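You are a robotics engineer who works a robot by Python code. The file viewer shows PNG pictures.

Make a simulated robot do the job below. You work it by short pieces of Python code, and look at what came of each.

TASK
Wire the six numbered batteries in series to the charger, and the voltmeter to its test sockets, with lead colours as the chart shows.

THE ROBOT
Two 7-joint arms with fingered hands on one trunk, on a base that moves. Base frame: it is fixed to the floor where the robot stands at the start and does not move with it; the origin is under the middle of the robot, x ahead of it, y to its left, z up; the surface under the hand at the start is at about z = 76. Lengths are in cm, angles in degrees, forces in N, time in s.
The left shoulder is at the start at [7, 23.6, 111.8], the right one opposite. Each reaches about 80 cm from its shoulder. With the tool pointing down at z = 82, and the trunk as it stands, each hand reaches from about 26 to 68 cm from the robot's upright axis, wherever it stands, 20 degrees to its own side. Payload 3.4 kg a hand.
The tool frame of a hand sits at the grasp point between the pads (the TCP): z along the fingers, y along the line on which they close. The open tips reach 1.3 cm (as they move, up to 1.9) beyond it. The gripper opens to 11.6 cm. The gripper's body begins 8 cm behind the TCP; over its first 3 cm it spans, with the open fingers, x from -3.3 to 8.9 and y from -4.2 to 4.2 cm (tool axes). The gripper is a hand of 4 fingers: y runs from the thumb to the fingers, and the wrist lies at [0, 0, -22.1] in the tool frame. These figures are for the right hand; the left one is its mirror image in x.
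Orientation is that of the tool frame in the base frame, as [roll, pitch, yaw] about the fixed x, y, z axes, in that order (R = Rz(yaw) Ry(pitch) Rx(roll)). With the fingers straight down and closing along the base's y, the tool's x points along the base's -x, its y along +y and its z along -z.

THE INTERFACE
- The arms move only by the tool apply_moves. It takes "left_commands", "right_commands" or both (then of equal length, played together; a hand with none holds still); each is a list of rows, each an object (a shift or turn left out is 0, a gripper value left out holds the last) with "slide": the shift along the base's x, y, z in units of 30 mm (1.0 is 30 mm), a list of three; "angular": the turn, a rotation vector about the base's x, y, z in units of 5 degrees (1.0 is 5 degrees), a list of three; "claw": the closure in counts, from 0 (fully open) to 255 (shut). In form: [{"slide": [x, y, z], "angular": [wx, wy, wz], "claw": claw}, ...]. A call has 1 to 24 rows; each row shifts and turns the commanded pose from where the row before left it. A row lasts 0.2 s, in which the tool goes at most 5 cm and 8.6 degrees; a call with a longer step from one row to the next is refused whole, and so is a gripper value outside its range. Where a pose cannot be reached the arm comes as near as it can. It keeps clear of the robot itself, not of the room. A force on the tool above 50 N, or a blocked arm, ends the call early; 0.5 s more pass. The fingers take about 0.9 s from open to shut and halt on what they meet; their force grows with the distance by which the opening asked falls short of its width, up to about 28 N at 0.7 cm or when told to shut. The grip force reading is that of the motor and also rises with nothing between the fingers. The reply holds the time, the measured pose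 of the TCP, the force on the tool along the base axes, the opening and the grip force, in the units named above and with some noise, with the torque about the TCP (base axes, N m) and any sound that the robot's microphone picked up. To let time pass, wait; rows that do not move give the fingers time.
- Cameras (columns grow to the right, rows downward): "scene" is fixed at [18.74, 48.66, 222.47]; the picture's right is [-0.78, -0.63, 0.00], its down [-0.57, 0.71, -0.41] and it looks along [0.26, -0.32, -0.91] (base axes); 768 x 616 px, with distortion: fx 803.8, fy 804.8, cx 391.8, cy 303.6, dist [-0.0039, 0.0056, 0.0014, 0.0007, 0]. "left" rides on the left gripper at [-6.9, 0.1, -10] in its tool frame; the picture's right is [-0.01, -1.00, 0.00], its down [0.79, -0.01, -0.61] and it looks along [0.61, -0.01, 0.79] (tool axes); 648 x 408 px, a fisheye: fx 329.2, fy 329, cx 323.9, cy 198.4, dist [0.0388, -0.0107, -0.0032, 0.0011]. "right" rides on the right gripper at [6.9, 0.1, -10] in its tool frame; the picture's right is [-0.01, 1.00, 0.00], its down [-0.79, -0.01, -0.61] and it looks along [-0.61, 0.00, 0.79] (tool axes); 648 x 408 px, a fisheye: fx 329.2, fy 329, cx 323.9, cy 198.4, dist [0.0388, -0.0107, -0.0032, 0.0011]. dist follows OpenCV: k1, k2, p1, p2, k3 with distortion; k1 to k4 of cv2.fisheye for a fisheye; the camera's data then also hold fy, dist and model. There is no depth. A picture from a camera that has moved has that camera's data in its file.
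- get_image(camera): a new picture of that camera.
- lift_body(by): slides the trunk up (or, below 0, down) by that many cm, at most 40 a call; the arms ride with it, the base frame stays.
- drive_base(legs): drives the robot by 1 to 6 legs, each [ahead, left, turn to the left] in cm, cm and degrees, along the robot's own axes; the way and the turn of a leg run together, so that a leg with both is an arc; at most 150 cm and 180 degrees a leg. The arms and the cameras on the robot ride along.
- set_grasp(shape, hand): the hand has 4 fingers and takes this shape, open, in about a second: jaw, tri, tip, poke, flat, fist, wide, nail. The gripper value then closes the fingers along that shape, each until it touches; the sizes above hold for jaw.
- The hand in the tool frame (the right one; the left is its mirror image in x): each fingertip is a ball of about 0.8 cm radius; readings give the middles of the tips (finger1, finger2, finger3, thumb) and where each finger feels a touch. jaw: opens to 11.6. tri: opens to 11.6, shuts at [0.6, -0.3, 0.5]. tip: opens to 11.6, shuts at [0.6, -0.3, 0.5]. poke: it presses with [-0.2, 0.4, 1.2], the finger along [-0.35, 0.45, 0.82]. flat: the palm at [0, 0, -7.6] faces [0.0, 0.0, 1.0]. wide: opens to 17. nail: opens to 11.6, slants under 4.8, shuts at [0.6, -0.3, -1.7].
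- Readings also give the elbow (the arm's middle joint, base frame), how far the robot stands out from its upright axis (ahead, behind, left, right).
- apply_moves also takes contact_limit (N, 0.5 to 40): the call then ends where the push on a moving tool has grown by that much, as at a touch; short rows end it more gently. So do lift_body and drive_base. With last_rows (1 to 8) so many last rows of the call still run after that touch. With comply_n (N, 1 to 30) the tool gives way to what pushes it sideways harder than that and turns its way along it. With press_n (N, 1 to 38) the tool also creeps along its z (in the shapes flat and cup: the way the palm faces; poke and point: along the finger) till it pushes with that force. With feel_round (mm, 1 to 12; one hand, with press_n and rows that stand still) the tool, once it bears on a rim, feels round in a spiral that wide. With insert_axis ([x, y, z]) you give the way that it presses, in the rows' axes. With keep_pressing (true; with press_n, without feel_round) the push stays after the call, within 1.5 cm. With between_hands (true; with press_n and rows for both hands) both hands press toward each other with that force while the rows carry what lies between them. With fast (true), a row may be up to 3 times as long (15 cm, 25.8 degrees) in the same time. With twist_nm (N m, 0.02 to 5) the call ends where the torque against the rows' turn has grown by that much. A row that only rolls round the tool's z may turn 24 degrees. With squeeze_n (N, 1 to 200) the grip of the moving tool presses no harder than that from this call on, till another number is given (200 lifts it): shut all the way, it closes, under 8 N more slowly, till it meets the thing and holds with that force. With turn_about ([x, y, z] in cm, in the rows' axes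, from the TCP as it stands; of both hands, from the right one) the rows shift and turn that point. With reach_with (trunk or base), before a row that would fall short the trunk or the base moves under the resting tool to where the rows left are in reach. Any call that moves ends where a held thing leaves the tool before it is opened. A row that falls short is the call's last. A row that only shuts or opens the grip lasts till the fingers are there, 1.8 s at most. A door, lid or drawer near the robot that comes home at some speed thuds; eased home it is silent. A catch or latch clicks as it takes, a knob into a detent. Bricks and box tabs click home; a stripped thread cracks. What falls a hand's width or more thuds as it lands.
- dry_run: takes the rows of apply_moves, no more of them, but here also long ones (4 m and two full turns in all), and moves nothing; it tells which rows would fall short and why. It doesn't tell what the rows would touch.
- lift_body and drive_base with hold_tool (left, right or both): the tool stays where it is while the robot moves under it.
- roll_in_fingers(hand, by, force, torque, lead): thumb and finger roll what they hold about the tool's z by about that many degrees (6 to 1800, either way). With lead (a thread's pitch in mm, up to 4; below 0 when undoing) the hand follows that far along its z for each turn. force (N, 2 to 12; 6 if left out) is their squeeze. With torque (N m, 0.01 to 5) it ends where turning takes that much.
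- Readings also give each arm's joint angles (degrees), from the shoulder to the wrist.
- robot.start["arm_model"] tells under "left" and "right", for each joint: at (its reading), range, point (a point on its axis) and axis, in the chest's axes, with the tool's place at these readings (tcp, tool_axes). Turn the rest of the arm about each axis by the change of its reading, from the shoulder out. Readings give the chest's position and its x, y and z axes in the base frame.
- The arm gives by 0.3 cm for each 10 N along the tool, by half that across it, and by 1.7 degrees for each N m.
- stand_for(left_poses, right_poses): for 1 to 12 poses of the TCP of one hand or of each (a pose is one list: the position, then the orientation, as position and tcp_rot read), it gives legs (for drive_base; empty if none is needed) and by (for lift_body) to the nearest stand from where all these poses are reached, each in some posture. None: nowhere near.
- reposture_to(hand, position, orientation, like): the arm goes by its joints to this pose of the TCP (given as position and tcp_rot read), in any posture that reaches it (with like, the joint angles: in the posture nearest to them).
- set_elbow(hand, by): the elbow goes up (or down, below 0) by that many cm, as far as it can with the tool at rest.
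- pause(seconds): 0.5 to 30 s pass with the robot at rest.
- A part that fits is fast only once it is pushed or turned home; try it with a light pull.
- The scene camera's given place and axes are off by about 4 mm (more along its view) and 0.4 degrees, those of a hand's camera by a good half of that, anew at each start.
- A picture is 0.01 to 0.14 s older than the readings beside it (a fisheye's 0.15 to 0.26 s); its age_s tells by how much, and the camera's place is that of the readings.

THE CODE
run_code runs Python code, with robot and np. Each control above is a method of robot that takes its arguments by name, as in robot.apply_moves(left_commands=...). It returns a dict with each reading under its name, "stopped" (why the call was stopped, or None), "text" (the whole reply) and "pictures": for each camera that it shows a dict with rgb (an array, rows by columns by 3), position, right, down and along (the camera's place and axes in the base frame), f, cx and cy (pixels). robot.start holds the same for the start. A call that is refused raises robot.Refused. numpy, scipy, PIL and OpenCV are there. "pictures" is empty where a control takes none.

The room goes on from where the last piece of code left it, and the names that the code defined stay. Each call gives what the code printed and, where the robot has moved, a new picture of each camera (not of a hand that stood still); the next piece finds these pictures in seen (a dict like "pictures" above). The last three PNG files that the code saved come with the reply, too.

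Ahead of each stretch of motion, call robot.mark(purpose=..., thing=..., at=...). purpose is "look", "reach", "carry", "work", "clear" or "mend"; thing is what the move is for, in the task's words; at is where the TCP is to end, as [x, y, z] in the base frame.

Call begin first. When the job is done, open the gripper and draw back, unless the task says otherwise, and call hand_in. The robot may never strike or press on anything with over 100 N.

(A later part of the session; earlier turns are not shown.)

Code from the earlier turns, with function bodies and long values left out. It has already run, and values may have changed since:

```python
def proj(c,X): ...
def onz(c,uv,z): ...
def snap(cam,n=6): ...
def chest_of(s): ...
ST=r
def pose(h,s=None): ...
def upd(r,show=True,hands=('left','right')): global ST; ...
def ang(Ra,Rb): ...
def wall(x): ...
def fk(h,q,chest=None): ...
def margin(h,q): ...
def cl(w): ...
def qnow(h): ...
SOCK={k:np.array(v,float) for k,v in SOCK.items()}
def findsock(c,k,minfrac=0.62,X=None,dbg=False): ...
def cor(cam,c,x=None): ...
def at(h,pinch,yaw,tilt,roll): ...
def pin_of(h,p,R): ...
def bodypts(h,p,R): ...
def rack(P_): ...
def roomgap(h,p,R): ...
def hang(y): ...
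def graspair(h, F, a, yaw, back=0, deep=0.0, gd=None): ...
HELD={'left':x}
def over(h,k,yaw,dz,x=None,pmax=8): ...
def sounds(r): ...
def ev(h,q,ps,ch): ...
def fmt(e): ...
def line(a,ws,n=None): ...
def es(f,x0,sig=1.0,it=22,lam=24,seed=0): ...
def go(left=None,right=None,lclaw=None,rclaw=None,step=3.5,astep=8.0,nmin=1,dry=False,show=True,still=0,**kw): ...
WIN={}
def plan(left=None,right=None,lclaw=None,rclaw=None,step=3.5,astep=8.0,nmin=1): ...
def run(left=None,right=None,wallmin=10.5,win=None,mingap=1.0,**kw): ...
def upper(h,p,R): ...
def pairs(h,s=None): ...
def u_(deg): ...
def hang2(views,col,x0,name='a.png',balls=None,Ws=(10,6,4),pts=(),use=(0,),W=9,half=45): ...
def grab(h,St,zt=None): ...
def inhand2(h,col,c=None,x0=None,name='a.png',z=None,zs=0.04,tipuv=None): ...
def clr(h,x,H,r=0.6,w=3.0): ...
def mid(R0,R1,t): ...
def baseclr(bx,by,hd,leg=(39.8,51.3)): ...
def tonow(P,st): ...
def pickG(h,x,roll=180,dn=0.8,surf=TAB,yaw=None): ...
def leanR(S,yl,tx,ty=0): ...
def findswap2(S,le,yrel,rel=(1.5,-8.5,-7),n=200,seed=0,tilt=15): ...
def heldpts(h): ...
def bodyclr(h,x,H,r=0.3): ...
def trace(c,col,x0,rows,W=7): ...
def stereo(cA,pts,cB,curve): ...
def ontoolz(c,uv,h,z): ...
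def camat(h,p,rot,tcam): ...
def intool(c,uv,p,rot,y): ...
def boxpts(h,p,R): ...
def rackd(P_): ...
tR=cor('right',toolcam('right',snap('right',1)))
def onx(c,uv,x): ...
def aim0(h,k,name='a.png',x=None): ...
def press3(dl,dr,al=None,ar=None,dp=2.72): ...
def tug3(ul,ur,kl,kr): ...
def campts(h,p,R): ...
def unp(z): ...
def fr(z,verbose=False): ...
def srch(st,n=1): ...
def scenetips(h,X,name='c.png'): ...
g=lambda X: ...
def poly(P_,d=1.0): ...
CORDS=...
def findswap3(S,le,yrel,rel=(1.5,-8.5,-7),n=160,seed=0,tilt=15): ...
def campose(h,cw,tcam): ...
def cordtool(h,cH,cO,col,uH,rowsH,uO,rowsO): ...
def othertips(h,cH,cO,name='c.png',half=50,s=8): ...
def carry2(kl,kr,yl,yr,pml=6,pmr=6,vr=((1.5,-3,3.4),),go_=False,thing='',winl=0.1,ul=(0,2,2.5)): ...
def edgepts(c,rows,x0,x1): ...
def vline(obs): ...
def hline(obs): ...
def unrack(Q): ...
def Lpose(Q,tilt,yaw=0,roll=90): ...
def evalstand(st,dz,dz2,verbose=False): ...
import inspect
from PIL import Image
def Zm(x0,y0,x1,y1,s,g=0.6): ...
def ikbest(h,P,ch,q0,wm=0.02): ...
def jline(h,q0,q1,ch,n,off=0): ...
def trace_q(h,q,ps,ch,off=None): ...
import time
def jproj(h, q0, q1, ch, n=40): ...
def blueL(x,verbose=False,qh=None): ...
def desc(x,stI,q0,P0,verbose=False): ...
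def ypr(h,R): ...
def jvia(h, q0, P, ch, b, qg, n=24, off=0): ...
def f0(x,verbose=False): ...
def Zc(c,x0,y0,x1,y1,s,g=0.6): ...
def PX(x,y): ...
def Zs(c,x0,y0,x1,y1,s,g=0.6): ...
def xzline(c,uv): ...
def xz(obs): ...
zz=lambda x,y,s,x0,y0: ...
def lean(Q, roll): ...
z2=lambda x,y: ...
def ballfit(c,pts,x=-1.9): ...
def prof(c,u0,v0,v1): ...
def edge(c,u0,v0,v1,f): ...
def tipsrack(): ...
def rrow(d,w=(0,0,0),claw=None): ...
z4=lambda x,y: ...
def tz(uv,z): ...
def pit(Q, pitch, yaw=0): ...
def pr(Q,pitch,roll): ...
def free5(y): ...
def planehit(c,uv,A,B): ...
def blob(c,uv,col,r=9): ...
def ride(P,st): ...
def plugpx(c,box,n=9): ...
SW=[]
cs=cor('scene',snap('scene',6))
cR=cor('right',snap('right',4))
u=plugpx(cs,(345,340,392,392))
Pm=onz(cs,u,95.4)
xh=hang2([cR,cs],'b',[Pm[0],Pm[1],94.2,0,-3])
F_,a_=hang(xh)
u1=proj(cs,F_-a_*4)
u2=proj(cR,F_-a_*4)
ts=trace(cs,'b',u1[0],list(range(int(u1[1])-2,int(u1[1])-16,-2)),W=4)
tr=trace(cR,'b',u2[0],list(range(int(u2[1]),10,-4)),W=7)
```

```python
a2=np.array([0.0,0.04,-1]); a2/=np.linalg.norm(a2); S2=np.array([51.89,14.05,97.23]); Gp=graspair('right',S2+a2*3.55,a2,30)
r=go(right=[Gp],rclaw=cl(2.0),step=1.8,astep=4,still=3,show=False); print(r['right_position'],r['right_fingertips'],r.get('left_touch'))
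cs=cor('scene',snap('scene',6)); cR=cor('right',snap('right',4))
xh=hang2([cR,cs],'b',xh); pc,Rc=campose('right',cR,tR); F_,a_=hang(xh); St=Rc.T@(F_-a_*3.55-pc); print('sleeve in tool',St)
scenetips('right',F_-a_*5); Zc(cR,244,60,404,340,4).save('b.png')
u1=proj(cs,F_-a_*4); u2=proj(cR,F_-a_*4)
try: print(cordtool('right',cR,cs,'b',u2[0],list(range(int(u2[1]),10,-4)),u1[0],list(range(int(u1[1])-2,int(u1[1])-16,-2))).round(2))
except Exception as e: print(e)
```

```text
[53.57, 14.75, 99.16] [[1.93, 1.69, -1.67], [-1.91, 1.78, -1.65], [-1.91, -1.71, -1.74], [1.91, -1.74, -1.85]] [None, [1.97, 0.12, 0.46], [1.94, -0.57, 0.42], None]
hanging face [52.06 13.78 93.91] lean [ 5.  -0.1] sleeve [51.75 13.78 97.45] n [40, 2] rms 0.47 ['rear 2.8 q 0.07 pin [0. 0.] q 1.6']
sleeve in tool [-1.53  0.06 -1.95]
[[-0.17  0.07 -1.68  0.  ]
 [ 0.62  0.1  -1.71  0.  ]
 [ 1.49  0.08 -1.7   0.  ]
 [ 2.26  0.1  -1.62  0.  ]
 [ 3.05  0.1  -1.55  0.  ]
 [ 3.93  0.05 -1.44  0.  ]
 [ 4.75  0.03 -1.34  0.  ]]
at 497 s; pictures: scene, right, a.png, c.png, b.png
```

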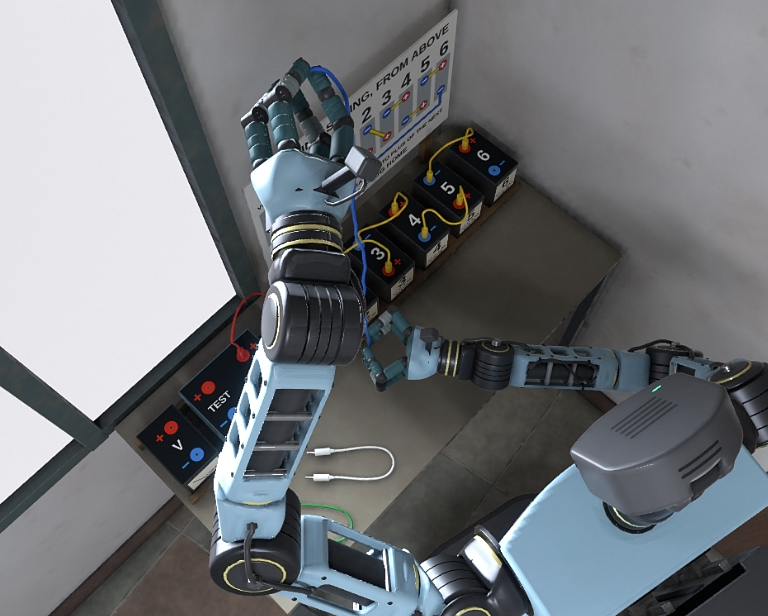

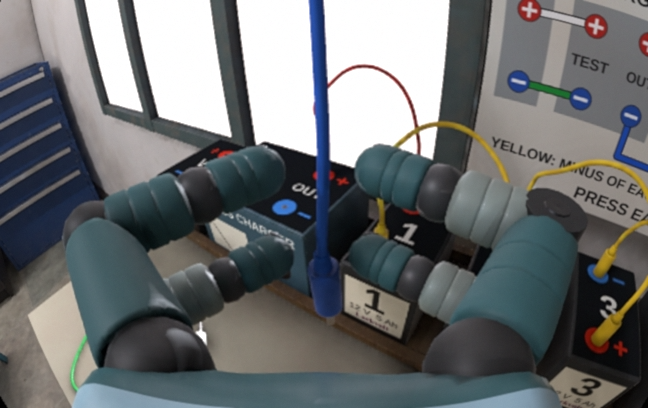

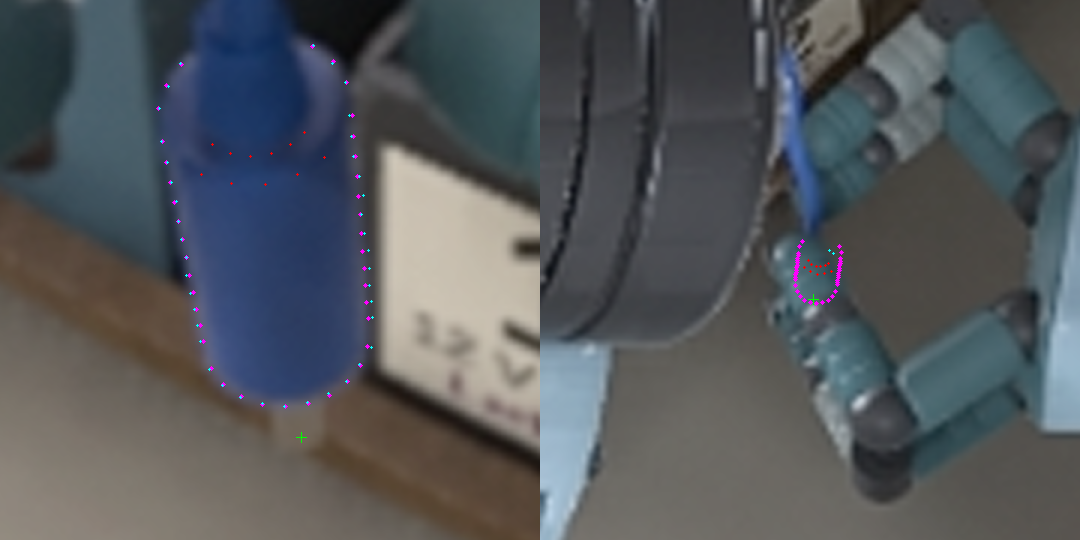

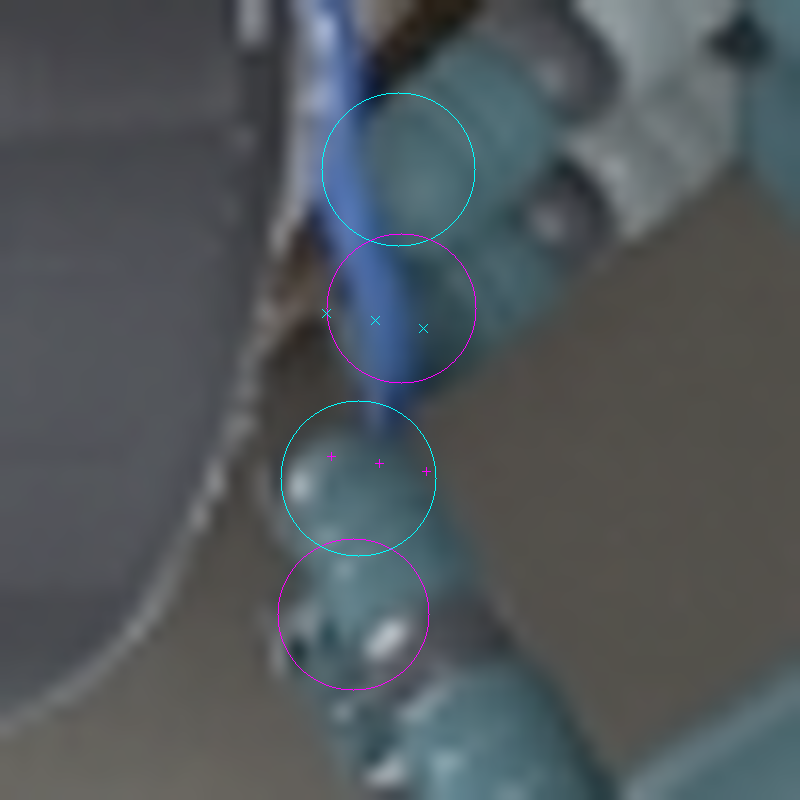

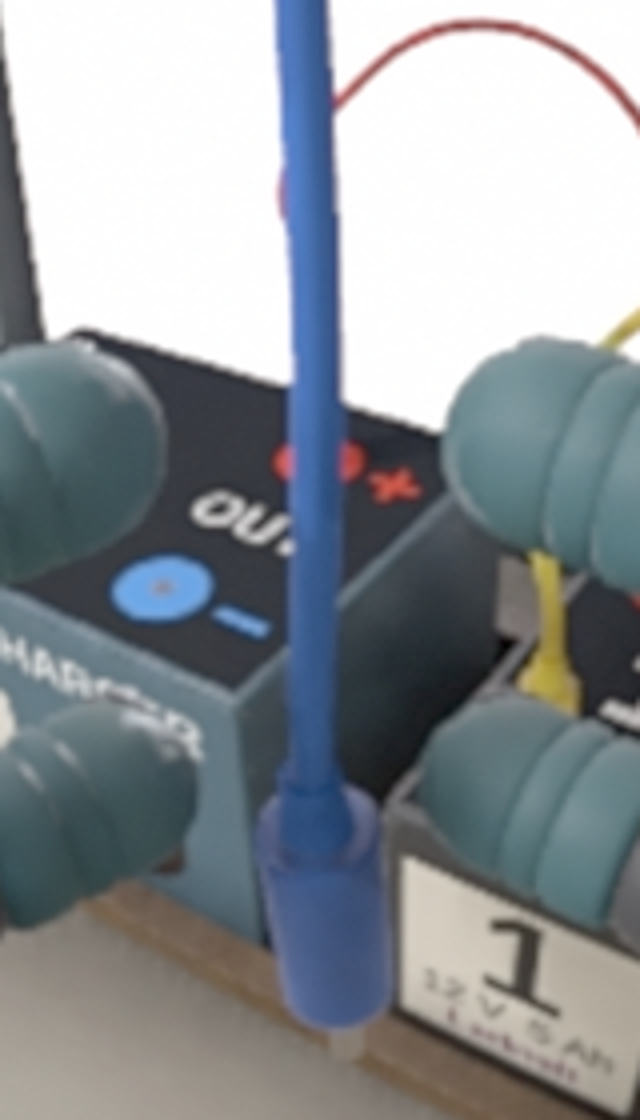

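```python
r=grab('right',[-1.87,0.08,-1.64],zt=-1.72)
xr,tc=inhand2('right','b',None,[3.5,0,-1.7,0,0]); HELD['right']=xr; c=snap('right',3); Zc(c,244,60,404,340,4).save('b.png')
xl,tc=inhand2('left','b',None,HELD['left']); HELD['left']=xl; print(r.get('left_touch'),pairs('left'))
```

```text
moved [ 0.11 -0.03  0.03] (1.74, 1.76) [None, [-2.04, 0.34, -1.72], [-1.83, -0.35, -1.65], None] [[1.81, 0.9, -1.72], [-1.96, 0.86, -1.76], [-1.93, -0.88, -1.67], [1.92, -0.86, -1.7]] []
right in hand: d 3.50 y 0.01 z -1.69 yaw 2.1 pitch -1.1 tip [-7.    0.19 -1.79] n 30 rms 0.15 bias 0.41 rear shift -0.6 q 0.55 pin off [ 1.   -0.25] q 1.5
left in hand: d 3.57 y -0.20 z 0.48 yaw -2.2 pitch 0.5 tip [ 7.07 -0.4   0.52] n 31 rms 0.11 bias 0.23 rear shift 0.6 q 0.43 pin off [0. 0.] q 2.0
[None, [1.88, 0.11, 0.58], [1.99, -0.56, 0.39], None] (1.68, 1.5)
at 499 s; pictures: scene, right, b.png
```

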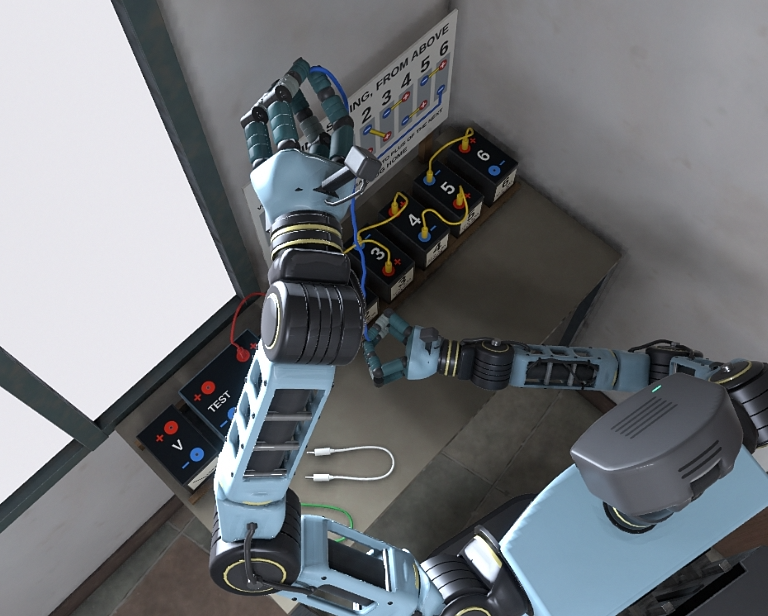

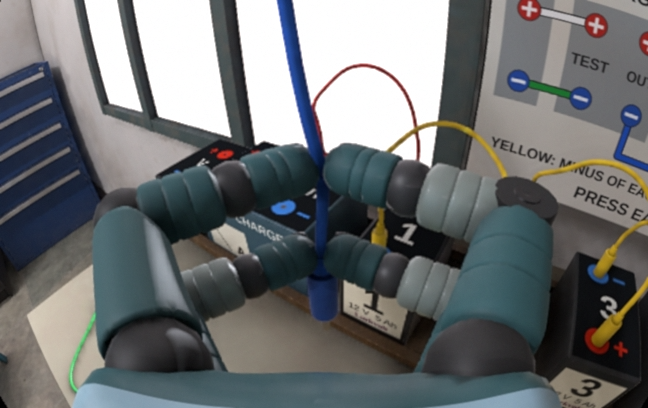

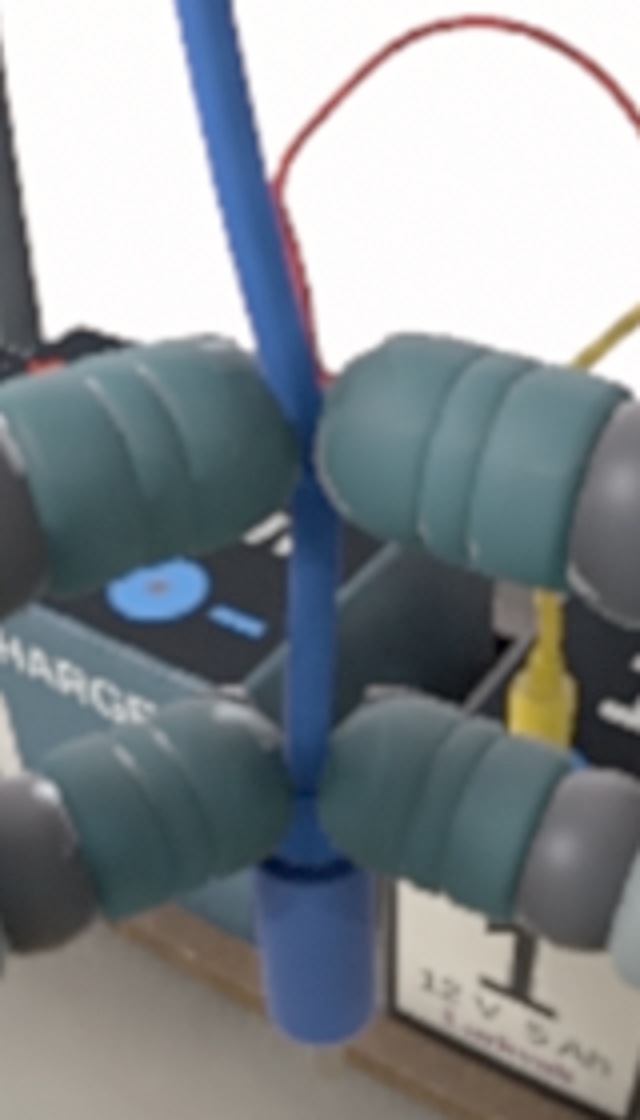

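```python
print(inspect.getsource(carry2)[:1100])
ch=chest_of(ST); qL0=qnow('left'); pL,RL=pose('left'); off=pL-fk('left',qL0,ch)[0]; print(off)
yl=-35; yr=-10
eL=over('left','O-',yl,1.3); eR=over('right','6-',yr,1.3); viaL=(eL[0]-u_(yl)*4.5+[0,0,8],eL[1]); viaR=(eR[0]-u_(yr)*5+[0,0.5,6],eR[1])
def f1(x,verbose=False):
    Q=jvia('left',qL0,viaL,ch,x*8,np.array([68,80,-105,112,-76,-40,-119.]),24,off); ps=[(lambda x:(x[0]+off,x[1]))(fk('left',q,ch)) for q in Q]
    P_=np.array([pin_of('left',*p) for p in ps]); ln=np.linalg.norm(np.diff(P_,axis=0),axis=1).sum(); turn=sum(ang(a[1],b[1]) for a,b in zip(ps[:-1],ps[1:]))
    err=np.linalg.norm(ps[-1][0]-viaL[0]); X=rack(P_)[:,0]
    c=0.7*ln+0.3*turn+max(0,-115-Q[-1][2])*1.5+max(0,20-min(margin('left',q) for q in Q))*3+err*3+max(0,X.max()-59)*3+max(0,Q[:,1].max()-84)*1.5
    if verbose:
        print(c,ln,turn,err)
        for q,(p,R) in list(zip(Q,ps))[::2]: print('  ',q.round().astype(int),pin_of('left',p,R).round(),ypr('left',R).round(),fk('left',q,ch)[2][3].round())
        return ps
    return c
f1(np.zeros(7),True); c,xb_=es(f1,np.zeros(7),sig=1.0,it=20); print(xb_.round(1)); psL=f1(xb_,True)
```

```text
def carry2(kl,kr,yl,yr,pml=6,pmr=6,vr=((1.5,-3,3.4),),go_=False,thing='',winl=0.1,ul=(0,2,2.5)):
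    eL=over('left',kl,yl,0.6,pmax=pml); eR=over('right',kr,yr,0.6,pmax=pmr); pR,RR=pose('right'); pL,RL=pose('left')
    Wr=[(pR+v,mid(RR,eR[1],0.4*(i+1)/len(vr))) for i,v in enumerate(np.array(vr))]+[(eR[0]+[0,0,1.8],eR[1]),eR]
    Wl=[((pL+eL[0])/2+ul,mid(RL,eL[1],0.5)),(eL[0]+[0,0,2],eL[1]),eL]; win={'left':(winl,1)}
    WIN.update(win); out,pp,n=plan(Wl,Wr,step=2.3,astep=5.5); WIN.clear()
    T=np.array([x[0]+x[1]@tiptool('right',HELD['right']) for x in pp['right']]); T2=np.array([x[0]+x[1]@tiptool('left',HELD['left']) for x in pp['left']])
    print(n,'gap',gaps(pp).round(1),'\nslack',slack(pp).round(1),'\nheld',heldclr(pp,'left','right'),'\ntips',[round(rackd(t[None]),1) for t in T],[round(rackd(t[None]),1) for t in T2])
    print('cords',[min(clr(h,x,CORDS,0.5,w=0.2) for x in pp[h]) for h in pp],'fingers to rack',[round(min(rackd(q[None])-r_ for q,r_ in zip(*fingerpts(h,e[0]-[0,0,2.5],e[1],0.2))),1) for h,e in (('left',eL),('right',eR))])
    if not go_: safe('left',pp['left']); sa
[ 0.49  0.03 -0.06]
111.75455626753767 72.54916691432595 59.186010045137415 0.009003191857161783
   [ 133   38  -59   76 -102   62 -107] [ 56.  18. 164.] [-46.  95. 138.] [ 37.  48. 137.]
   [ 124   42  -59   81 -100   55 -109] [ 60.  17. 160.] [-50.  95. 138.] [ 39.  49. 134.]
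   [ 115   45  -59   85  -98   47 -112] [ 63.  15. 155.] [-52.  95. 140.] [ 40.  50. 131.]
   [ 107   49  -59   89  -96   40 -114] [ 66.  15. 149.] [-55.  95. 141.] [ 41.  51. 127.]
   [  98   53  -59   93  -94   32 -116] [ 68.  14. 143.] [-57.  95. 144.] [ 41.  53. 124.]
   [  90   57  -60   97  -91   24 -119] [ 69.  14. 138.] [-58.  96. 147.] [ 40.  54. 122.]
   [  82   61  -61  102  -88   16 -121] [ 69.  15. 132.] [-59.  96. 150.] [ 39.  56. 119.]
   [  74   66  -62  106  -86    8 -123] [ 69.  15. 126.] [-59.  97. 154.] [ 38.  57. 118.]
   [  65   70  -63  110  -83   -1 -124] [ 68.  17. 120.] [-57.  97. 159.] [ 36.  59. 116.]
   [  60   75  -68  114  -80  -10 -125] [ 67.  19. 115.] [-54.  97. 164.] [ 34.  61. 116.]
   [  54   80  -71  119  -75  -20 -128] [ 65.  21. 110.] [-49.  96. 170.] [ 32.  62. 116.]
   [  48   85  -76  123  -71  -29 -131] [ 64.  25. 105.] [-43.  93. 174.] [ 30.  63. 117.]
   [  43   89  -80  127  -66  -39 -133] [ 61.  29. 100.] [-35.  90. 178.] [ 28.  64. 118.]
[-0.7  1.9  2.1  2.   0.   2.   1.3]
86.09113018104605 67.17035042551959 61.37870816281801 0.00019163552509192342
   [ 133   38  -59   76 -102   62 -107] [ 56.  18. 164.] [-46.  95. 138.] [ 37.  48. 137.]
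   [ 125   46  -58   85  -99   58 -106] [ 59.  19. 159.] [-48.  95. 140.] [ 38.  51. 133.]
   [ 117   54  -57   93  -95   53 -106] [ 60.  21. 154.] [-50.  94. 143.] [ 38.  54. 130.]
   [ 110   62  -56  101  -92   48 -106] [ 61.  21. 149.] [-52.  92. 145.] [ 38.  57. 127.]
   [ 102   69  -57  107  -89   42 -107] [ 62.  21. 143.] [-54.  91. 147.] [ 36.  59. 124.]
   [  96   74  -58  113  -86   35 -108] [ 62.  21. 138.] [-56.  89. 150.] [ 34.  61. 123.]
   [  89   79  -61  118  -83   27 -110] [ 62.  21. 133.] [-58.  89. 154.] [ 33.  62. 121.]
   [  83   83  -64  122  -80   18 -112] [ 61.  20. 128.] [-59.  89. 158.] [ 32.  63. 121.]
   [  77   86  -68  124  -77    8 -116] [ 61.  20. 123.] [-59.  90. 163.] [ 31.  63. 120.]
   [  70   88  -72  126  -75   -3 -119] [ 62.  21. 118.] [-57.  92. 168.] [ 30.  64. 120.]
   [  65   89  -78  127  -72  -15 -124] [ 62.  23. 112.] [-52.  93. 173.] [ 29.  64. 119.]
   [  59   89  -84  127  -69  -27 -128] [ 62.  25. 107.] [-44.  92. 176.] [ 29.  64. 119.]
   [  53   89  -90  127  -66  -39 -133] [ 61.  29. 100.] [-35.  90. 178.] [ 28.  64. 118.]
at 499 s; pictures: none, as the robot has not moved
```

```python
from scipy.optimize import brentq
def caten(A,B,L,n=30):
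    d=B-A; h=np.hypot(*d[:2]); v=d[2]; t=np.linspace(0,1,n)
    if L<=np.linalg.norm(d)+0.05 or h<3: return A+t[:,None]*d
    k=np.sqrt(L*L-v*v)/h; z=brentq(lambda z:np.sinh(z)/z-k,1e-6,50); a=h/(2*z); x0=h/2-a*np.arctanh(v/L); x=t*h
    return np.c_[A[0]+t*d[0],A[1]+t*d[1],A[2]+a*(np.cosh((x-x0)/a)-np.cosh(x0/a))]
yl=-45; yr=-10
eL=over('left','O-',yl,0.7); eR=over('right','6-',yr,0.7); viaL=(eL[0]-u_(yl)*3+[-1,0,7.5],eL[1]); viaR=(eR[0]-u_(yr)*6+[0,0.5,6.5],eR[1])
psL=f1(0.5*xb_,True)
Wl=psL[1:]; Wr=[at('right',[48.5,-4,99],15,90,180),at('right',[49.5,-22,98.5],0,90,180),viaR]
win={'right':(0.04,0.75)}; WIN.update(win); out,pp,n=plan(Wl,Wr,step=2.8,astep=5.5); WIN.clear(); print(n)
for a,b in list(zip(pp['left'],pp['right']))[::2]:
    A,B=upper('left',*a),upper('right',*b); Cc=caten(A+[0,0,1],B+[0,0,1],68); lo=Cc[Cc[:,2].argmin()]; Q=rack(Cc); k=Cc[:,2]<100
    print(A.round(),B.round(),'dist %.0f'%np.linalg.norm(A-B),'low',lo.round(),'max X under z100 %.0f'%(Q[k,0].max() if k.any() else 0))
print(trace_q('left',qL0,pp['left'],ch)[::3].round().astype(int))
e=ev('right',qnow('right'),pp['right']+line(viaR,[(eR[0]+[0,0,2],eR[1]),eR,(eR[0]-[0,0,2.7],eR[1])])[1:],ch); print(fmt(e))
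e=ev('left',qL0,pp['left']+line(viaL,[(eL[0]+[0,0,2],eL[1]),eL,(eL[0]-[0,0,2.7],eL[1])])[1:],ch); print(fmt(e))
print('right room',[round(roomgap('right',*x),1) for x in pp['right'][::3]],round(roomgap('right',eR[0]-[0,0,2.3],eR[1]),1),'cords',min(clr('right',x,CORDS,0.5,w=0.2) for x in pp['right']+[eR]),min(bodyclr('right',x,CORDS) for x in pp['right']+[eR]))
P_,r_=bodypts('right',*eR); print((P_[:,1]-wall(P_[:,0])-r_).round(1))
```

```text
96.10741953554502 71.12408628534024 43.84646865667123 0.0012017732834652124
   [ 133   38  -59   76 -102   62 -107] [ 56.  18. 164.] [-46.  95. 138.] [ 37.  48. 137.]
   [ 125   44  -59   82 -101   57 -106] [ 60.  19. 160.] [-47.  95. 141.] [ 38.  50. 134.]
   [ 117   50  -59   88 -100   51 -105] [ 63.  19. 155.] [-47.  94. 144.] [ 39.  52. 130.]
   [ 110   56  -59   93 -100   45 -104] [ 66.  20. 149.] [-48.  94. 147.] [ 39.  54. 127.]
   [ 103   61  -60   98  -99   38 -103] [ 68.  20. 144.] [-48.  93. 149.] [ 38.  56. 125.]
   [  95   66  -62  102  -98   31 -103] [ 69.  21. 138.] [-49.  92. 152.] [ 37.  58. 123.]
   [  89   70  -64  106  -97   24 -103] [ 70.  21. 132.] [-50.  91. 155.] [ 36.  59. 121.]
   [  82   74  -67  109  -96   15 -103] [ 70.  21. 126.] [-51.  90. 158.] [ 35.  60. 120.]
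   [  76   78  -70  112  -95    7 -104] [ 69.  22. 120.] [-52.  90. 162.] [ 34.  61. 119.]
   [  70   81  -74  114  -94   -3 -105] [ 68.  23. 115.] [-52.  90. 166.] [ 32.  62. 118.]
   [  63   84  -79  116  -93  -12 -106] [ 67.  24. 109.] [-51.  90. 170.] [ 31.  63. 118.]
   [  57   86  -83  117  -92  -22 -107] [ 65.  26. 104.] [-48.  90. 174.] [ 30.  64. 118.]
   [  52   89  -88  119  -91  -32 -109] [62. 29. 99.] [-45.  90. 178.] [ 29.  64. 118.]
26
[ 54.  16. 167.] [ 52.  14. 101.] dist 66 low [ 53.  14. 101.] max X under z100 0
[ 58.  17. 163.] [ 52.  11. 101.] dist 62 low [ 53.  13. 100.] max X under z100 0
[ 61.  18. 159.] [ 51.   6. 102.] dist 59 low [ 53.   9. 100.] max X under z100 53
[ 64.  19. 154.] [ 50.   1. 102.] dist 56 low [53.  6. 99.] max X under z100 54
[ 66.  19. 149.] [ 49.  -4. 103.] dist 54 low [53.  3. 99.] max X under z100 55
[ 67.  20. 144.] [ 49.  -9. 103.] dist 53 low [54. -0. 98.] max X under z100 57
[ 68.  20. 138.] [ 49. -14. 103.] dist 53 low [55. -4. 97.] max X under z100 58
[ 69.  20. 133.] [ 49. -19. 102.] dist 54 low [56. -6. 96.] max X under z100 60
[ 69.  21. 128.] [ 50. -24. 102.] dist 55 low [57. -9. 95.] max X under z100 61
[ 68.  21. 122.] [ 52. -29. 102.] dist 57 low [ 58. -12.  94.] max X under z100 62
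[ 67.  23. 117.] [ 54. -34. 101.] dist 60 low [ 59. -12.  95.] max X under z100 62
[ 66.  24. 112.] [ 54. -34. 101.] dist 60 low [ 59. -10.  93.] max X under z100 62
[ 64.  26. 107.] [ 54. -34. 101.] dist 61 low [59. -7. 92.] max X under z100 61
[ 62.  29. 103.] [ 54. -34. 101.] dist 63 low [58. -4. 92.] max X under z100 59
[[ 129   41  -59   79 -101   60 -106]
 [ 119   49  -59   87 -101   52 -105]
 [ 108   57  -60   94  -99   44 -104]
 [  99   64  -62  100  -98   34 -103]
 [  89   70  -65  106  -97   24 -103]
 [  80   76  -69  110  -96   12 -103]
 [  69   80  -71  113  -98    0 -100]
 [  47   84  -63  116  -95  -12 -106]
 [  38   87  -70  118  -92  -27 -108]]
q [ 32  20 -12  45 -23  21 136] elb [ 14. -19. 100.] zmin 96 wall 16.3 margin 22 err 0.0 dq 11
q [  30   69  -72   96 -105  -35 -102] elb [ 32.  60. 110.] zmin 110 wall 92.5 margin 25 err 0.0 dq 15
right room [13.0, 14.1, 15.8, 16.7, 16.0, 14.7, 8.0, 3.5, 3.5] 2.1 cords 3.1 3.3
[ 6.   6.7  5.8  8.6 14.9 10.5  2.6  7.5 14.8 10.4  2.4  7.4]
at 499 s; pictures: none, as the robot has not moved
```

```python
viaR=(eR[0]-u_(yr)*9+[0,0.8,5.5],eR[1])
Wl=psL[1:]; Wr=[at('right',[47,-4,97.5],15,90,180),at('right',[46.5,-22,96],0,90,180),viaR]
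robot.mark(purpose='carry',thing='blue lead to OUT minus and battery 6 minus',at=[float(v) for v in eL[0]])
r=run(Wl,Wr,win={'right':(0.04,0.8)},step=2.8,astep=5.5,mingap=0.3); print(pairs('left'),pairs('right'),r.get('left_touch'),r.get('right_touch'),sounds(r))
```

```text
left q [  31   88  -68  119  -92  -31 -109] elb [ 29.  64. 118.] elb zmin 117 wall(elb,wrist) 92.5 76.9 wrist zmin 102 margin 25 err 0.0 dq 15
 right q [  7  40 -11  93 -18  -1 150] elb [  1. -23.  99.] elb zmin 96 wall(elb,wrist) 17.5 13.4 wrist zmin 98 margin 22 err 0.0 dq 5
 rows 26 hand gap 44.1
  midway elbow [-3.98, -21.77, 98.83] q [-7.1, 41.5, -18.3, 118.3, -20.2, -6.8, 146.1]
t 505.5 stopped: None
  left p [61.5, 29.05, 101.3] rot [102.4, 87.8, 57.6] F [-0.4, -0.4, 0.0] T [-0.01, 0.02, -0.01] w 0.02 gf 14.6
     q [-27.3, 67.1, 2.1, 119.0, -117.5, -11.6, -96.1] elb [23.71, 64.28, 109.26] tips [[-1.92, 0.82, 0.6], [1.9, 0.67, 0.57], [1.89, -1.01, 0.54], [-1.83, -0.68, 0.64]]
  right p [52.78, -33.56, 98.39] rot [-59.6, -87.3, -130.1] F [0.1, -0.2, 0.4] T [-0.01, -0.01, 0.03] w 0.01 gf 15.2
     q [7.0, 40.0, -11.0, 92.5, -12.6, -0.7, 145.2] elb [0.88, -23.19, 99.15] tips [[1.81, 0.9, -1.72], [-1.96, 0.86, -1.76], [-1.93, -0.88, -1.67], [1.92, -0.86, -1.7]]
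    left_touch: [-, [1.9, 0.09, 0.51], [2.02, -0.43, 0.45], -]
    right_touch: [-, [-1.96, 0.29, -1.67], [-1.91, -0.43, -1.68], -]
    left joints allow a turn about the tool's z of: [110.0, -280.0]
    right joints allow a turn about the tool's z of: [150.0, -360.0]
    stands out: [64.2, 26.3, 56.3, 47.7]
    chest position: [2.96, 19.44, 119.99]
(1.68, 1.5) (1.74, 1.76) [None, [1.9, 0.09, 0.51], [2.02, -0.43, 0.45], None] [None, [-1.96, 0.29, -1.67], [-1.91, -0.43, -1.68], None] []
at 506 s; pictures: scene, right, left
```

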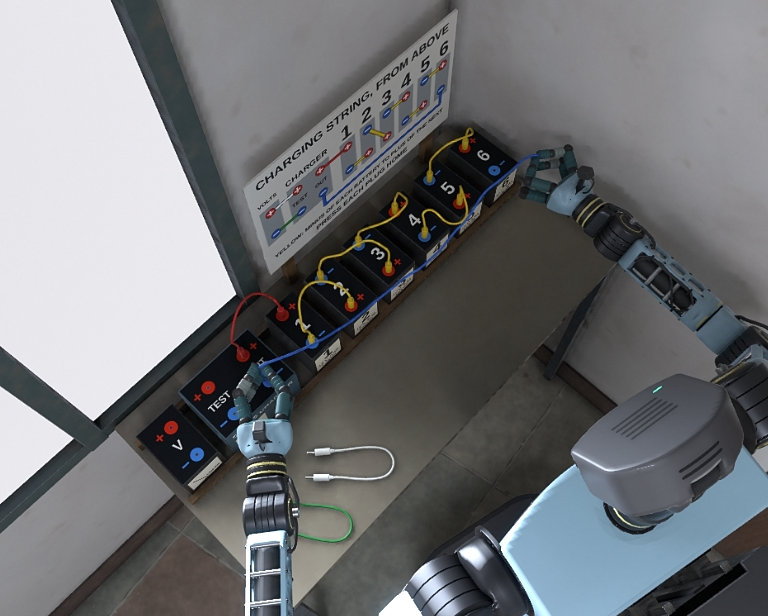

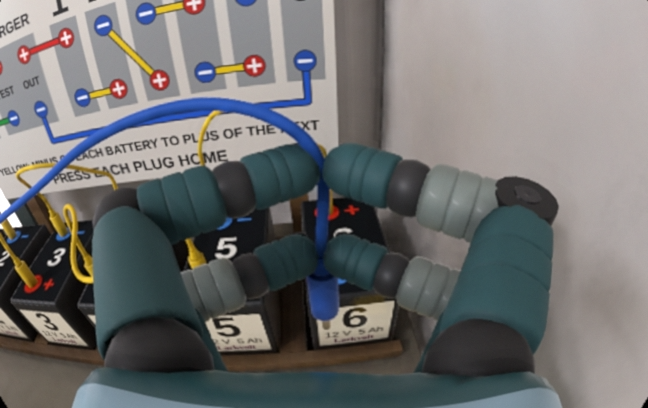

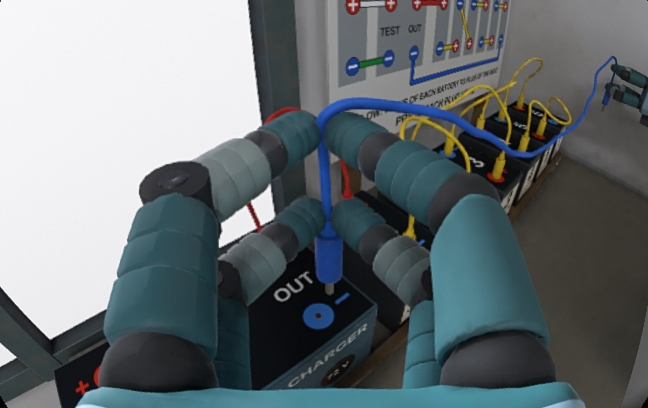

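```python
xr,_=inhand2('right','b',None,HELD['right']); xl,_=inhand2('left','b',None,HELD['left']); HELD['left']=xl; HELD['right']=xr
ch=chest_of(ST)
for yl in (-45,-35,-25):
    eL=over('left','O-',yl,0.7,pmax=6); ps_=line(pose('left'),[(eL[0]+[0,0,2.2],eL[1]),eL,(eL[0]-[0,0,2.7],eL[1])]); print(yl,fmt(ev('left',qnow('left'),ps_,ch)))
    ps_+=line(ps_[-1],[(eL[0]-u_(yl)*9,eL[1])])[1:]; print('     ',fmt(ev('left',qnow('left'),ps_,ch)))
eR=over('right','6-',yr,0.7,pmax=6); print(fmt(ev('right',qnow('right'),line(pose('right'),[(eR[0]+[0,0,2],eR[1]),eR,(eR[0]-[0,0,2.7],eR[1])]),ch)))
for h,k in (('left','O-'),('right','6-')):
    c=cor(h,snap(h,4)); print(k,findsock(c,k,0.3),SOCK[k])
```

```text
right in hand: d 3.50 y 0.01 z -1.68 yaw 2.5 pitch 0.2 tip [-7.    0.24 -1.66] n 28 rms 0.13 bias 0.62 rear shift -0.2 q 0.45 pin off [0. 1.] q 2.0
left in hand: d 3.49 y -0.24 z 0.48 yaw -1.6 pitch -0.3 tip [ 6.99 -0.38  0.46] n 30 rms 0.12 bias 0.20 rear shift 0.6 q 0.27 pin off [0.25 0.25] q 2.4
-45 q [   3   59  -35   95 -131  -24  -87] elb [ 28.  60. 105.] zmin 105 wall 102.4 margin 31 err 0.0 dq 14
      q [ -29   80  -17  110 -114  -39  -96] elb [ 26.  65. 114.] zmin 105 wall 102.4 margin 31 err 0.0 dq 14
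-35 q [  -9   44  -17  101 -122  -13 -110] elb [ 23.  57. 100.] zmin 99 wall 98.8 margin 28 err 0.0 dq 13
      q [ -38   51    1  118 -119  -18 -110] elb [ 16.  62. 105.] zmin 99 wall 98.8 margin 26 err 0.0 dq 13
-25 q [ -14   19   -2  105 -131   -1 -123] elb [17. 49. 94.] zmin 94 wall 88.4 margin 26 err 0.0 dq 26
      q [ -35   21    5  123 -130   -3 -122] elb [ 9. 53. 98.] zmin 94 wall 88.4 margin 21 err 0.0 dq 26
q [ 32  22 -17  47 -17  18 136] elb [ 13. -19. 100.] zmin 99 wall 17.7 margin 27 err 0.0 dq 11
O- (array([317.58, 313.83]), array([65.26, 26.83, 86.01]), np.float64(1.2036042110915364), 1.0) [65.09 26.7  86.01]
6- (array([323.28, 288.94]), array([ 58.36, -34.15,  85.02]), np.float64(1.0574151782960715), 0.3888888888888889) [ 60.06 -35.31  85.02]
at 506 s; pictures: none, as the robot has not moved
```

```python
yl=-44; eL=over('left','O-',yl,0.7,pmax=6); eR=over('right','6-',yr,0.7,pmax=6)
r=run([(eL[0]+[-0.3,0.2,2.2],eL[1]),eL],[(eR[0]+[-1.5,0.2,2.4],eR[1]),eR],step=1.8,astep=5,still=3,mingap=0.3); print(pairs('left'),pairs('right'),r.get('left_touch'),r.get('right_touch'),sounds(r))
dl,al=aim0('left','O-','a.png'); dr,ar=aim0('right','6-','b.png')
```

```text
left q [  -1   60  -28  101 -128  -19  -91] elb [ 27.  60. 105.] elb zmin 105 wall(elb,wrist) 103.0 87.0 wrist zmin 94 margin 27 err 0.0 dq 6
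 right q [ 31  26 -20  55 -16  13 140] elb [ 12. -21. 100.] elb zmin 99 wall(elb,wrist) 17.5 11.7 wrist zmin 93 margin 27 err 0.0 dq 7
 rows 7 hand gap 52.5
t 508.3 stopped: None
  left p [64.8, 27.39, 93.55] rot [85.8, 88.0, 41.7] F [-0.4, -0.3, -0.4] T [0.03, 0.01, 0.01] w 0.02 gf 15.0
     q [-1.5, 60.6, -27.9, 100.7, -128.4, -19.6, -90.4] elb [26.62, 60.39, 104.93] tips [[-1.92, 0.82, 0.6], [1.9, 0.67, 0.57], [1.89, -1.01, 0.54], [-1.83, -0.68, 0.64]]
  right p [61.66, -35.38, 92.52] rot [-92.6, -87.5, -97.4] F [0.5, -0.6, -0.6] T [-0.02, 0.02, 0.04] w 0.01 gf 14.7
     q [30.1, 25.6, -19.5, 55.8, -14.2, 12.3, 137.8] elb [12.13, -20.12, 99.67] tips [[1.81, 0.9, -1.72], [-1.96, 0.86, -1.76], [-1.93, -0.88, -1.67], [1.92, -0.86, -1.7]]
    left_mean force: [0.32, -0.38, -0.58]
    left_touch: [-, [1.87, 0.1, 0.46], [2.03, -0.5, 0.52], -]
    right_mean force: [0.37, 0.05, -0.69]
    right_touch: [-, [-1.99, 0.34, -1.74], [-1.9, -0.34, -1.71], -]
    left joints allow a turn about the tool's z of: [110.0, -270.0]
    right joints allow a turn about the tool's z of: [80.0, -340.0]
    stands out: [73.2, 26.3, 54.2, 41.7]
    chest position: [3.01, 19.42, 119.99]
(1.68, 1.5) (1.74, 1.76) [None, [1.87, 0.1, 0.46], [2.03, -0.5, 0.52], None] [None, [-1.99, 0.34, -1.74], [-1.9, -0.34, -1.71], None] []
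tip [65.   27.22 86.52] axis [ 0.    0.01 -1.  ] socket seen (array([64.99, 26.81, 86.01]), 1.19, 0.86) map [65.09 26.7  86.01] => socket-tip [-0.   -0.41 -0.5 ]
tip [ 59.9  -34.98  85.37] axis [ 0.  0. -1.] socket seen (array([ 59.83, -35.37,  85.02]), 1.18, 0.86) map [ 60.06 -35.31  85.02] => socket-tip [-0.07 -0.39 -0.35]
at 508 s; pictures: scene, right, left, a.png, b.png
```

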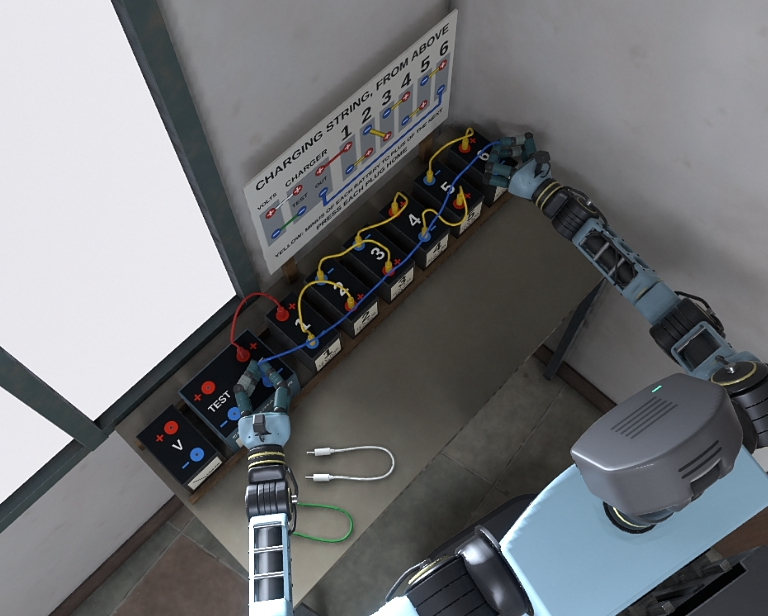

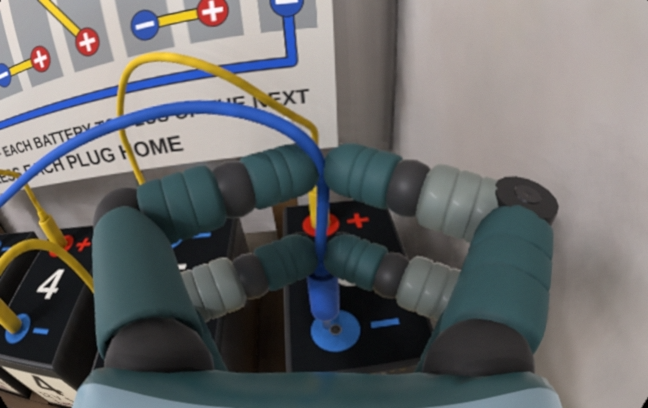

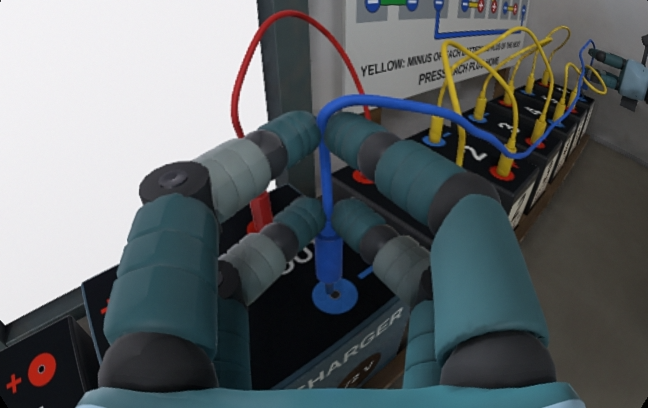

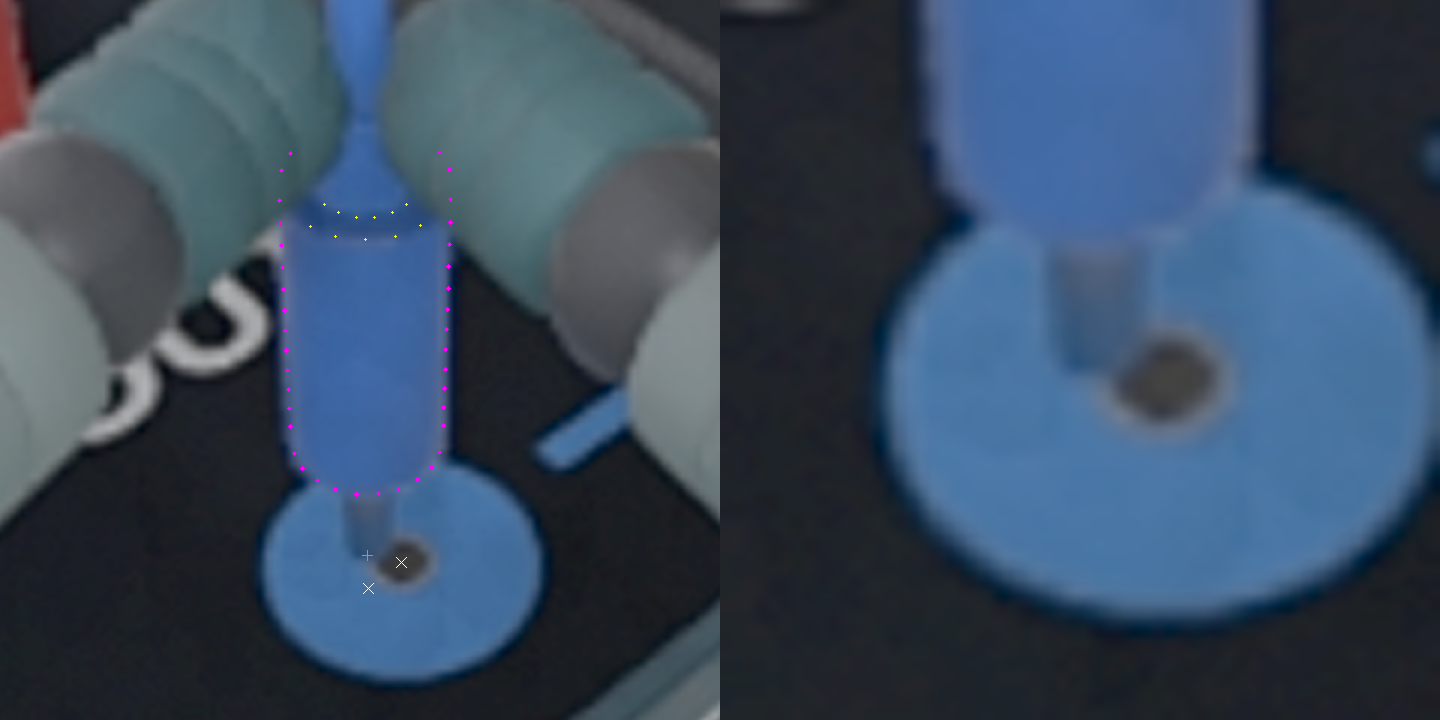

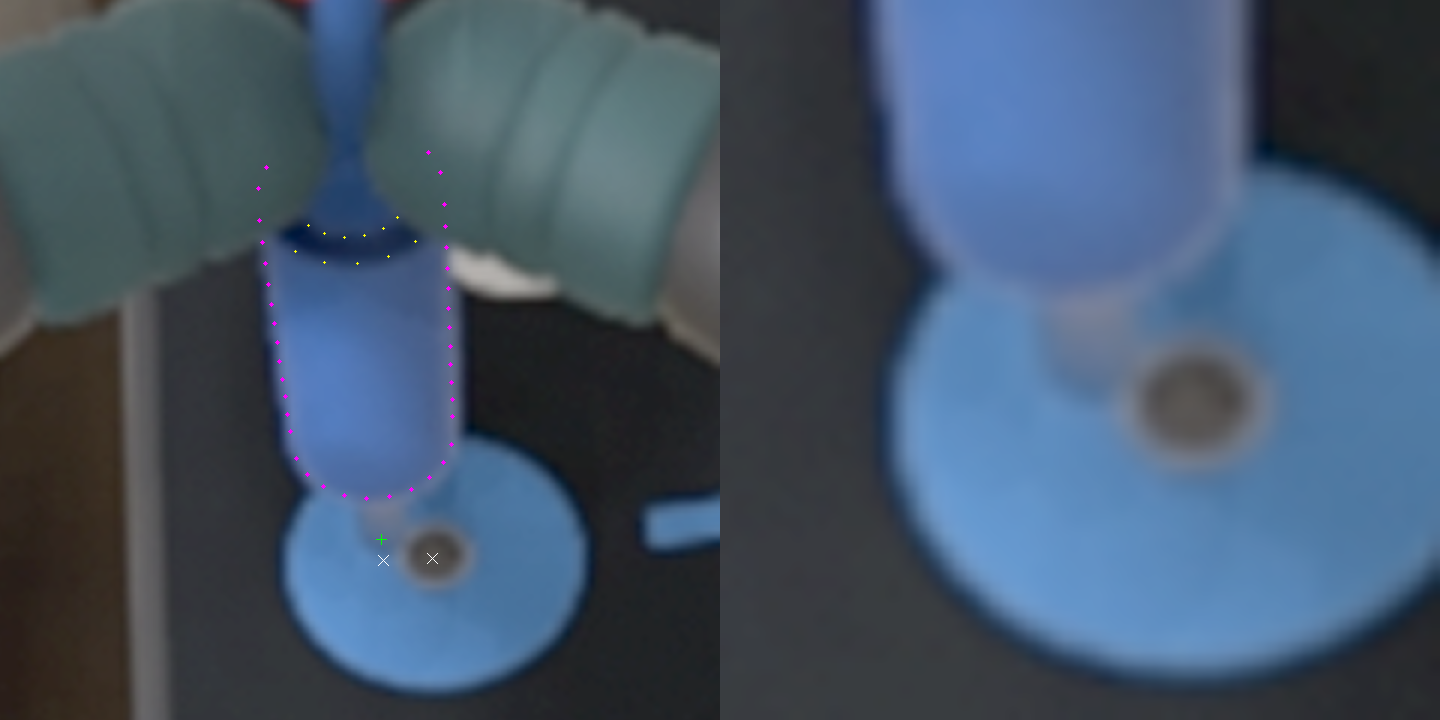

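```python
robot.mark(purpose='work',thing='blue plugs: press home in OUT minus and 6 minus',at=[float(v) for v in eL[0]-[0,0,2.3]])
COL='b'; r=press3([0.0,-0.41,-0.52],[-0.03,-0.39,-0.44],al,ar)
```

```text
press: z 91.32 90.25 F [1.6, 1.0, 15.7] [2.0, -0.8, 12.4] [-0.02, -0.07, 0.02] [0.02, 0.15, 0.0] ['heard: snap, snap'] None (1.68, 1.5) (1.74, 1.76)
at 511 s; pictures: scene, right, left
```

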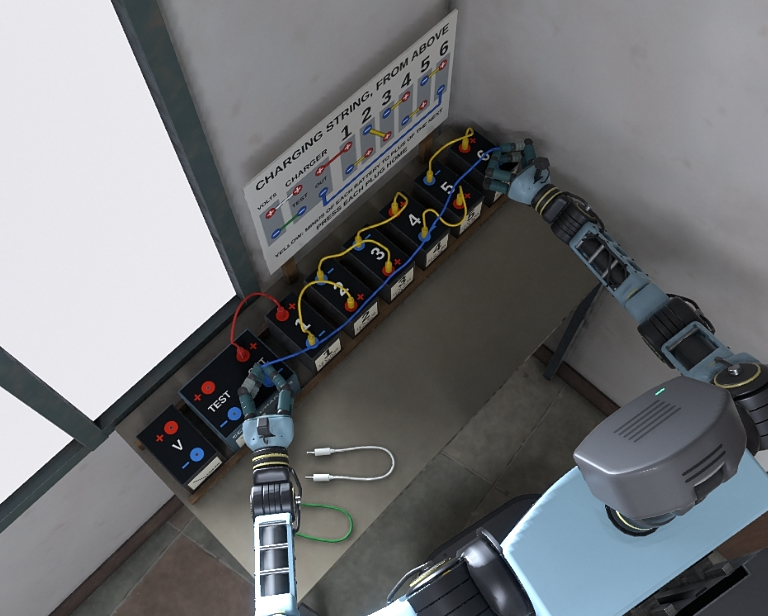

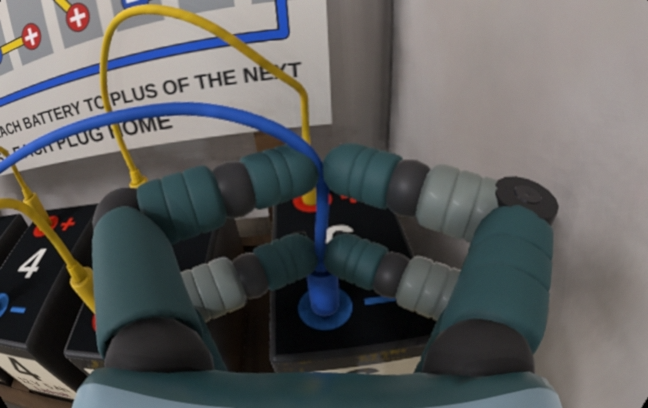

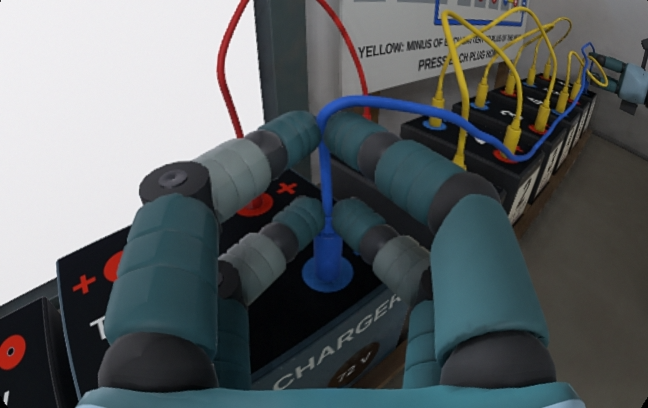

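```python
r=tug3(1.12,1.0,'O-','6-'); print(r.get('left_touch'),r.get('right_touch'))
```

```text
light pull [0.05, 0.82, -1.97] [0.09, 0.06, -2.21] [] [64.75, 27.0, 91.43] [61.81, -35.8, 90.44]
[None, [1.96, 0.06, 0.5], [1.93, -0.5, 0.56], None] [None, [-2.01, 0.3, -1.76], [-1.89, -0.28, -1.73], None]
at 512 s; pictures: scene, right, left, a.png
```

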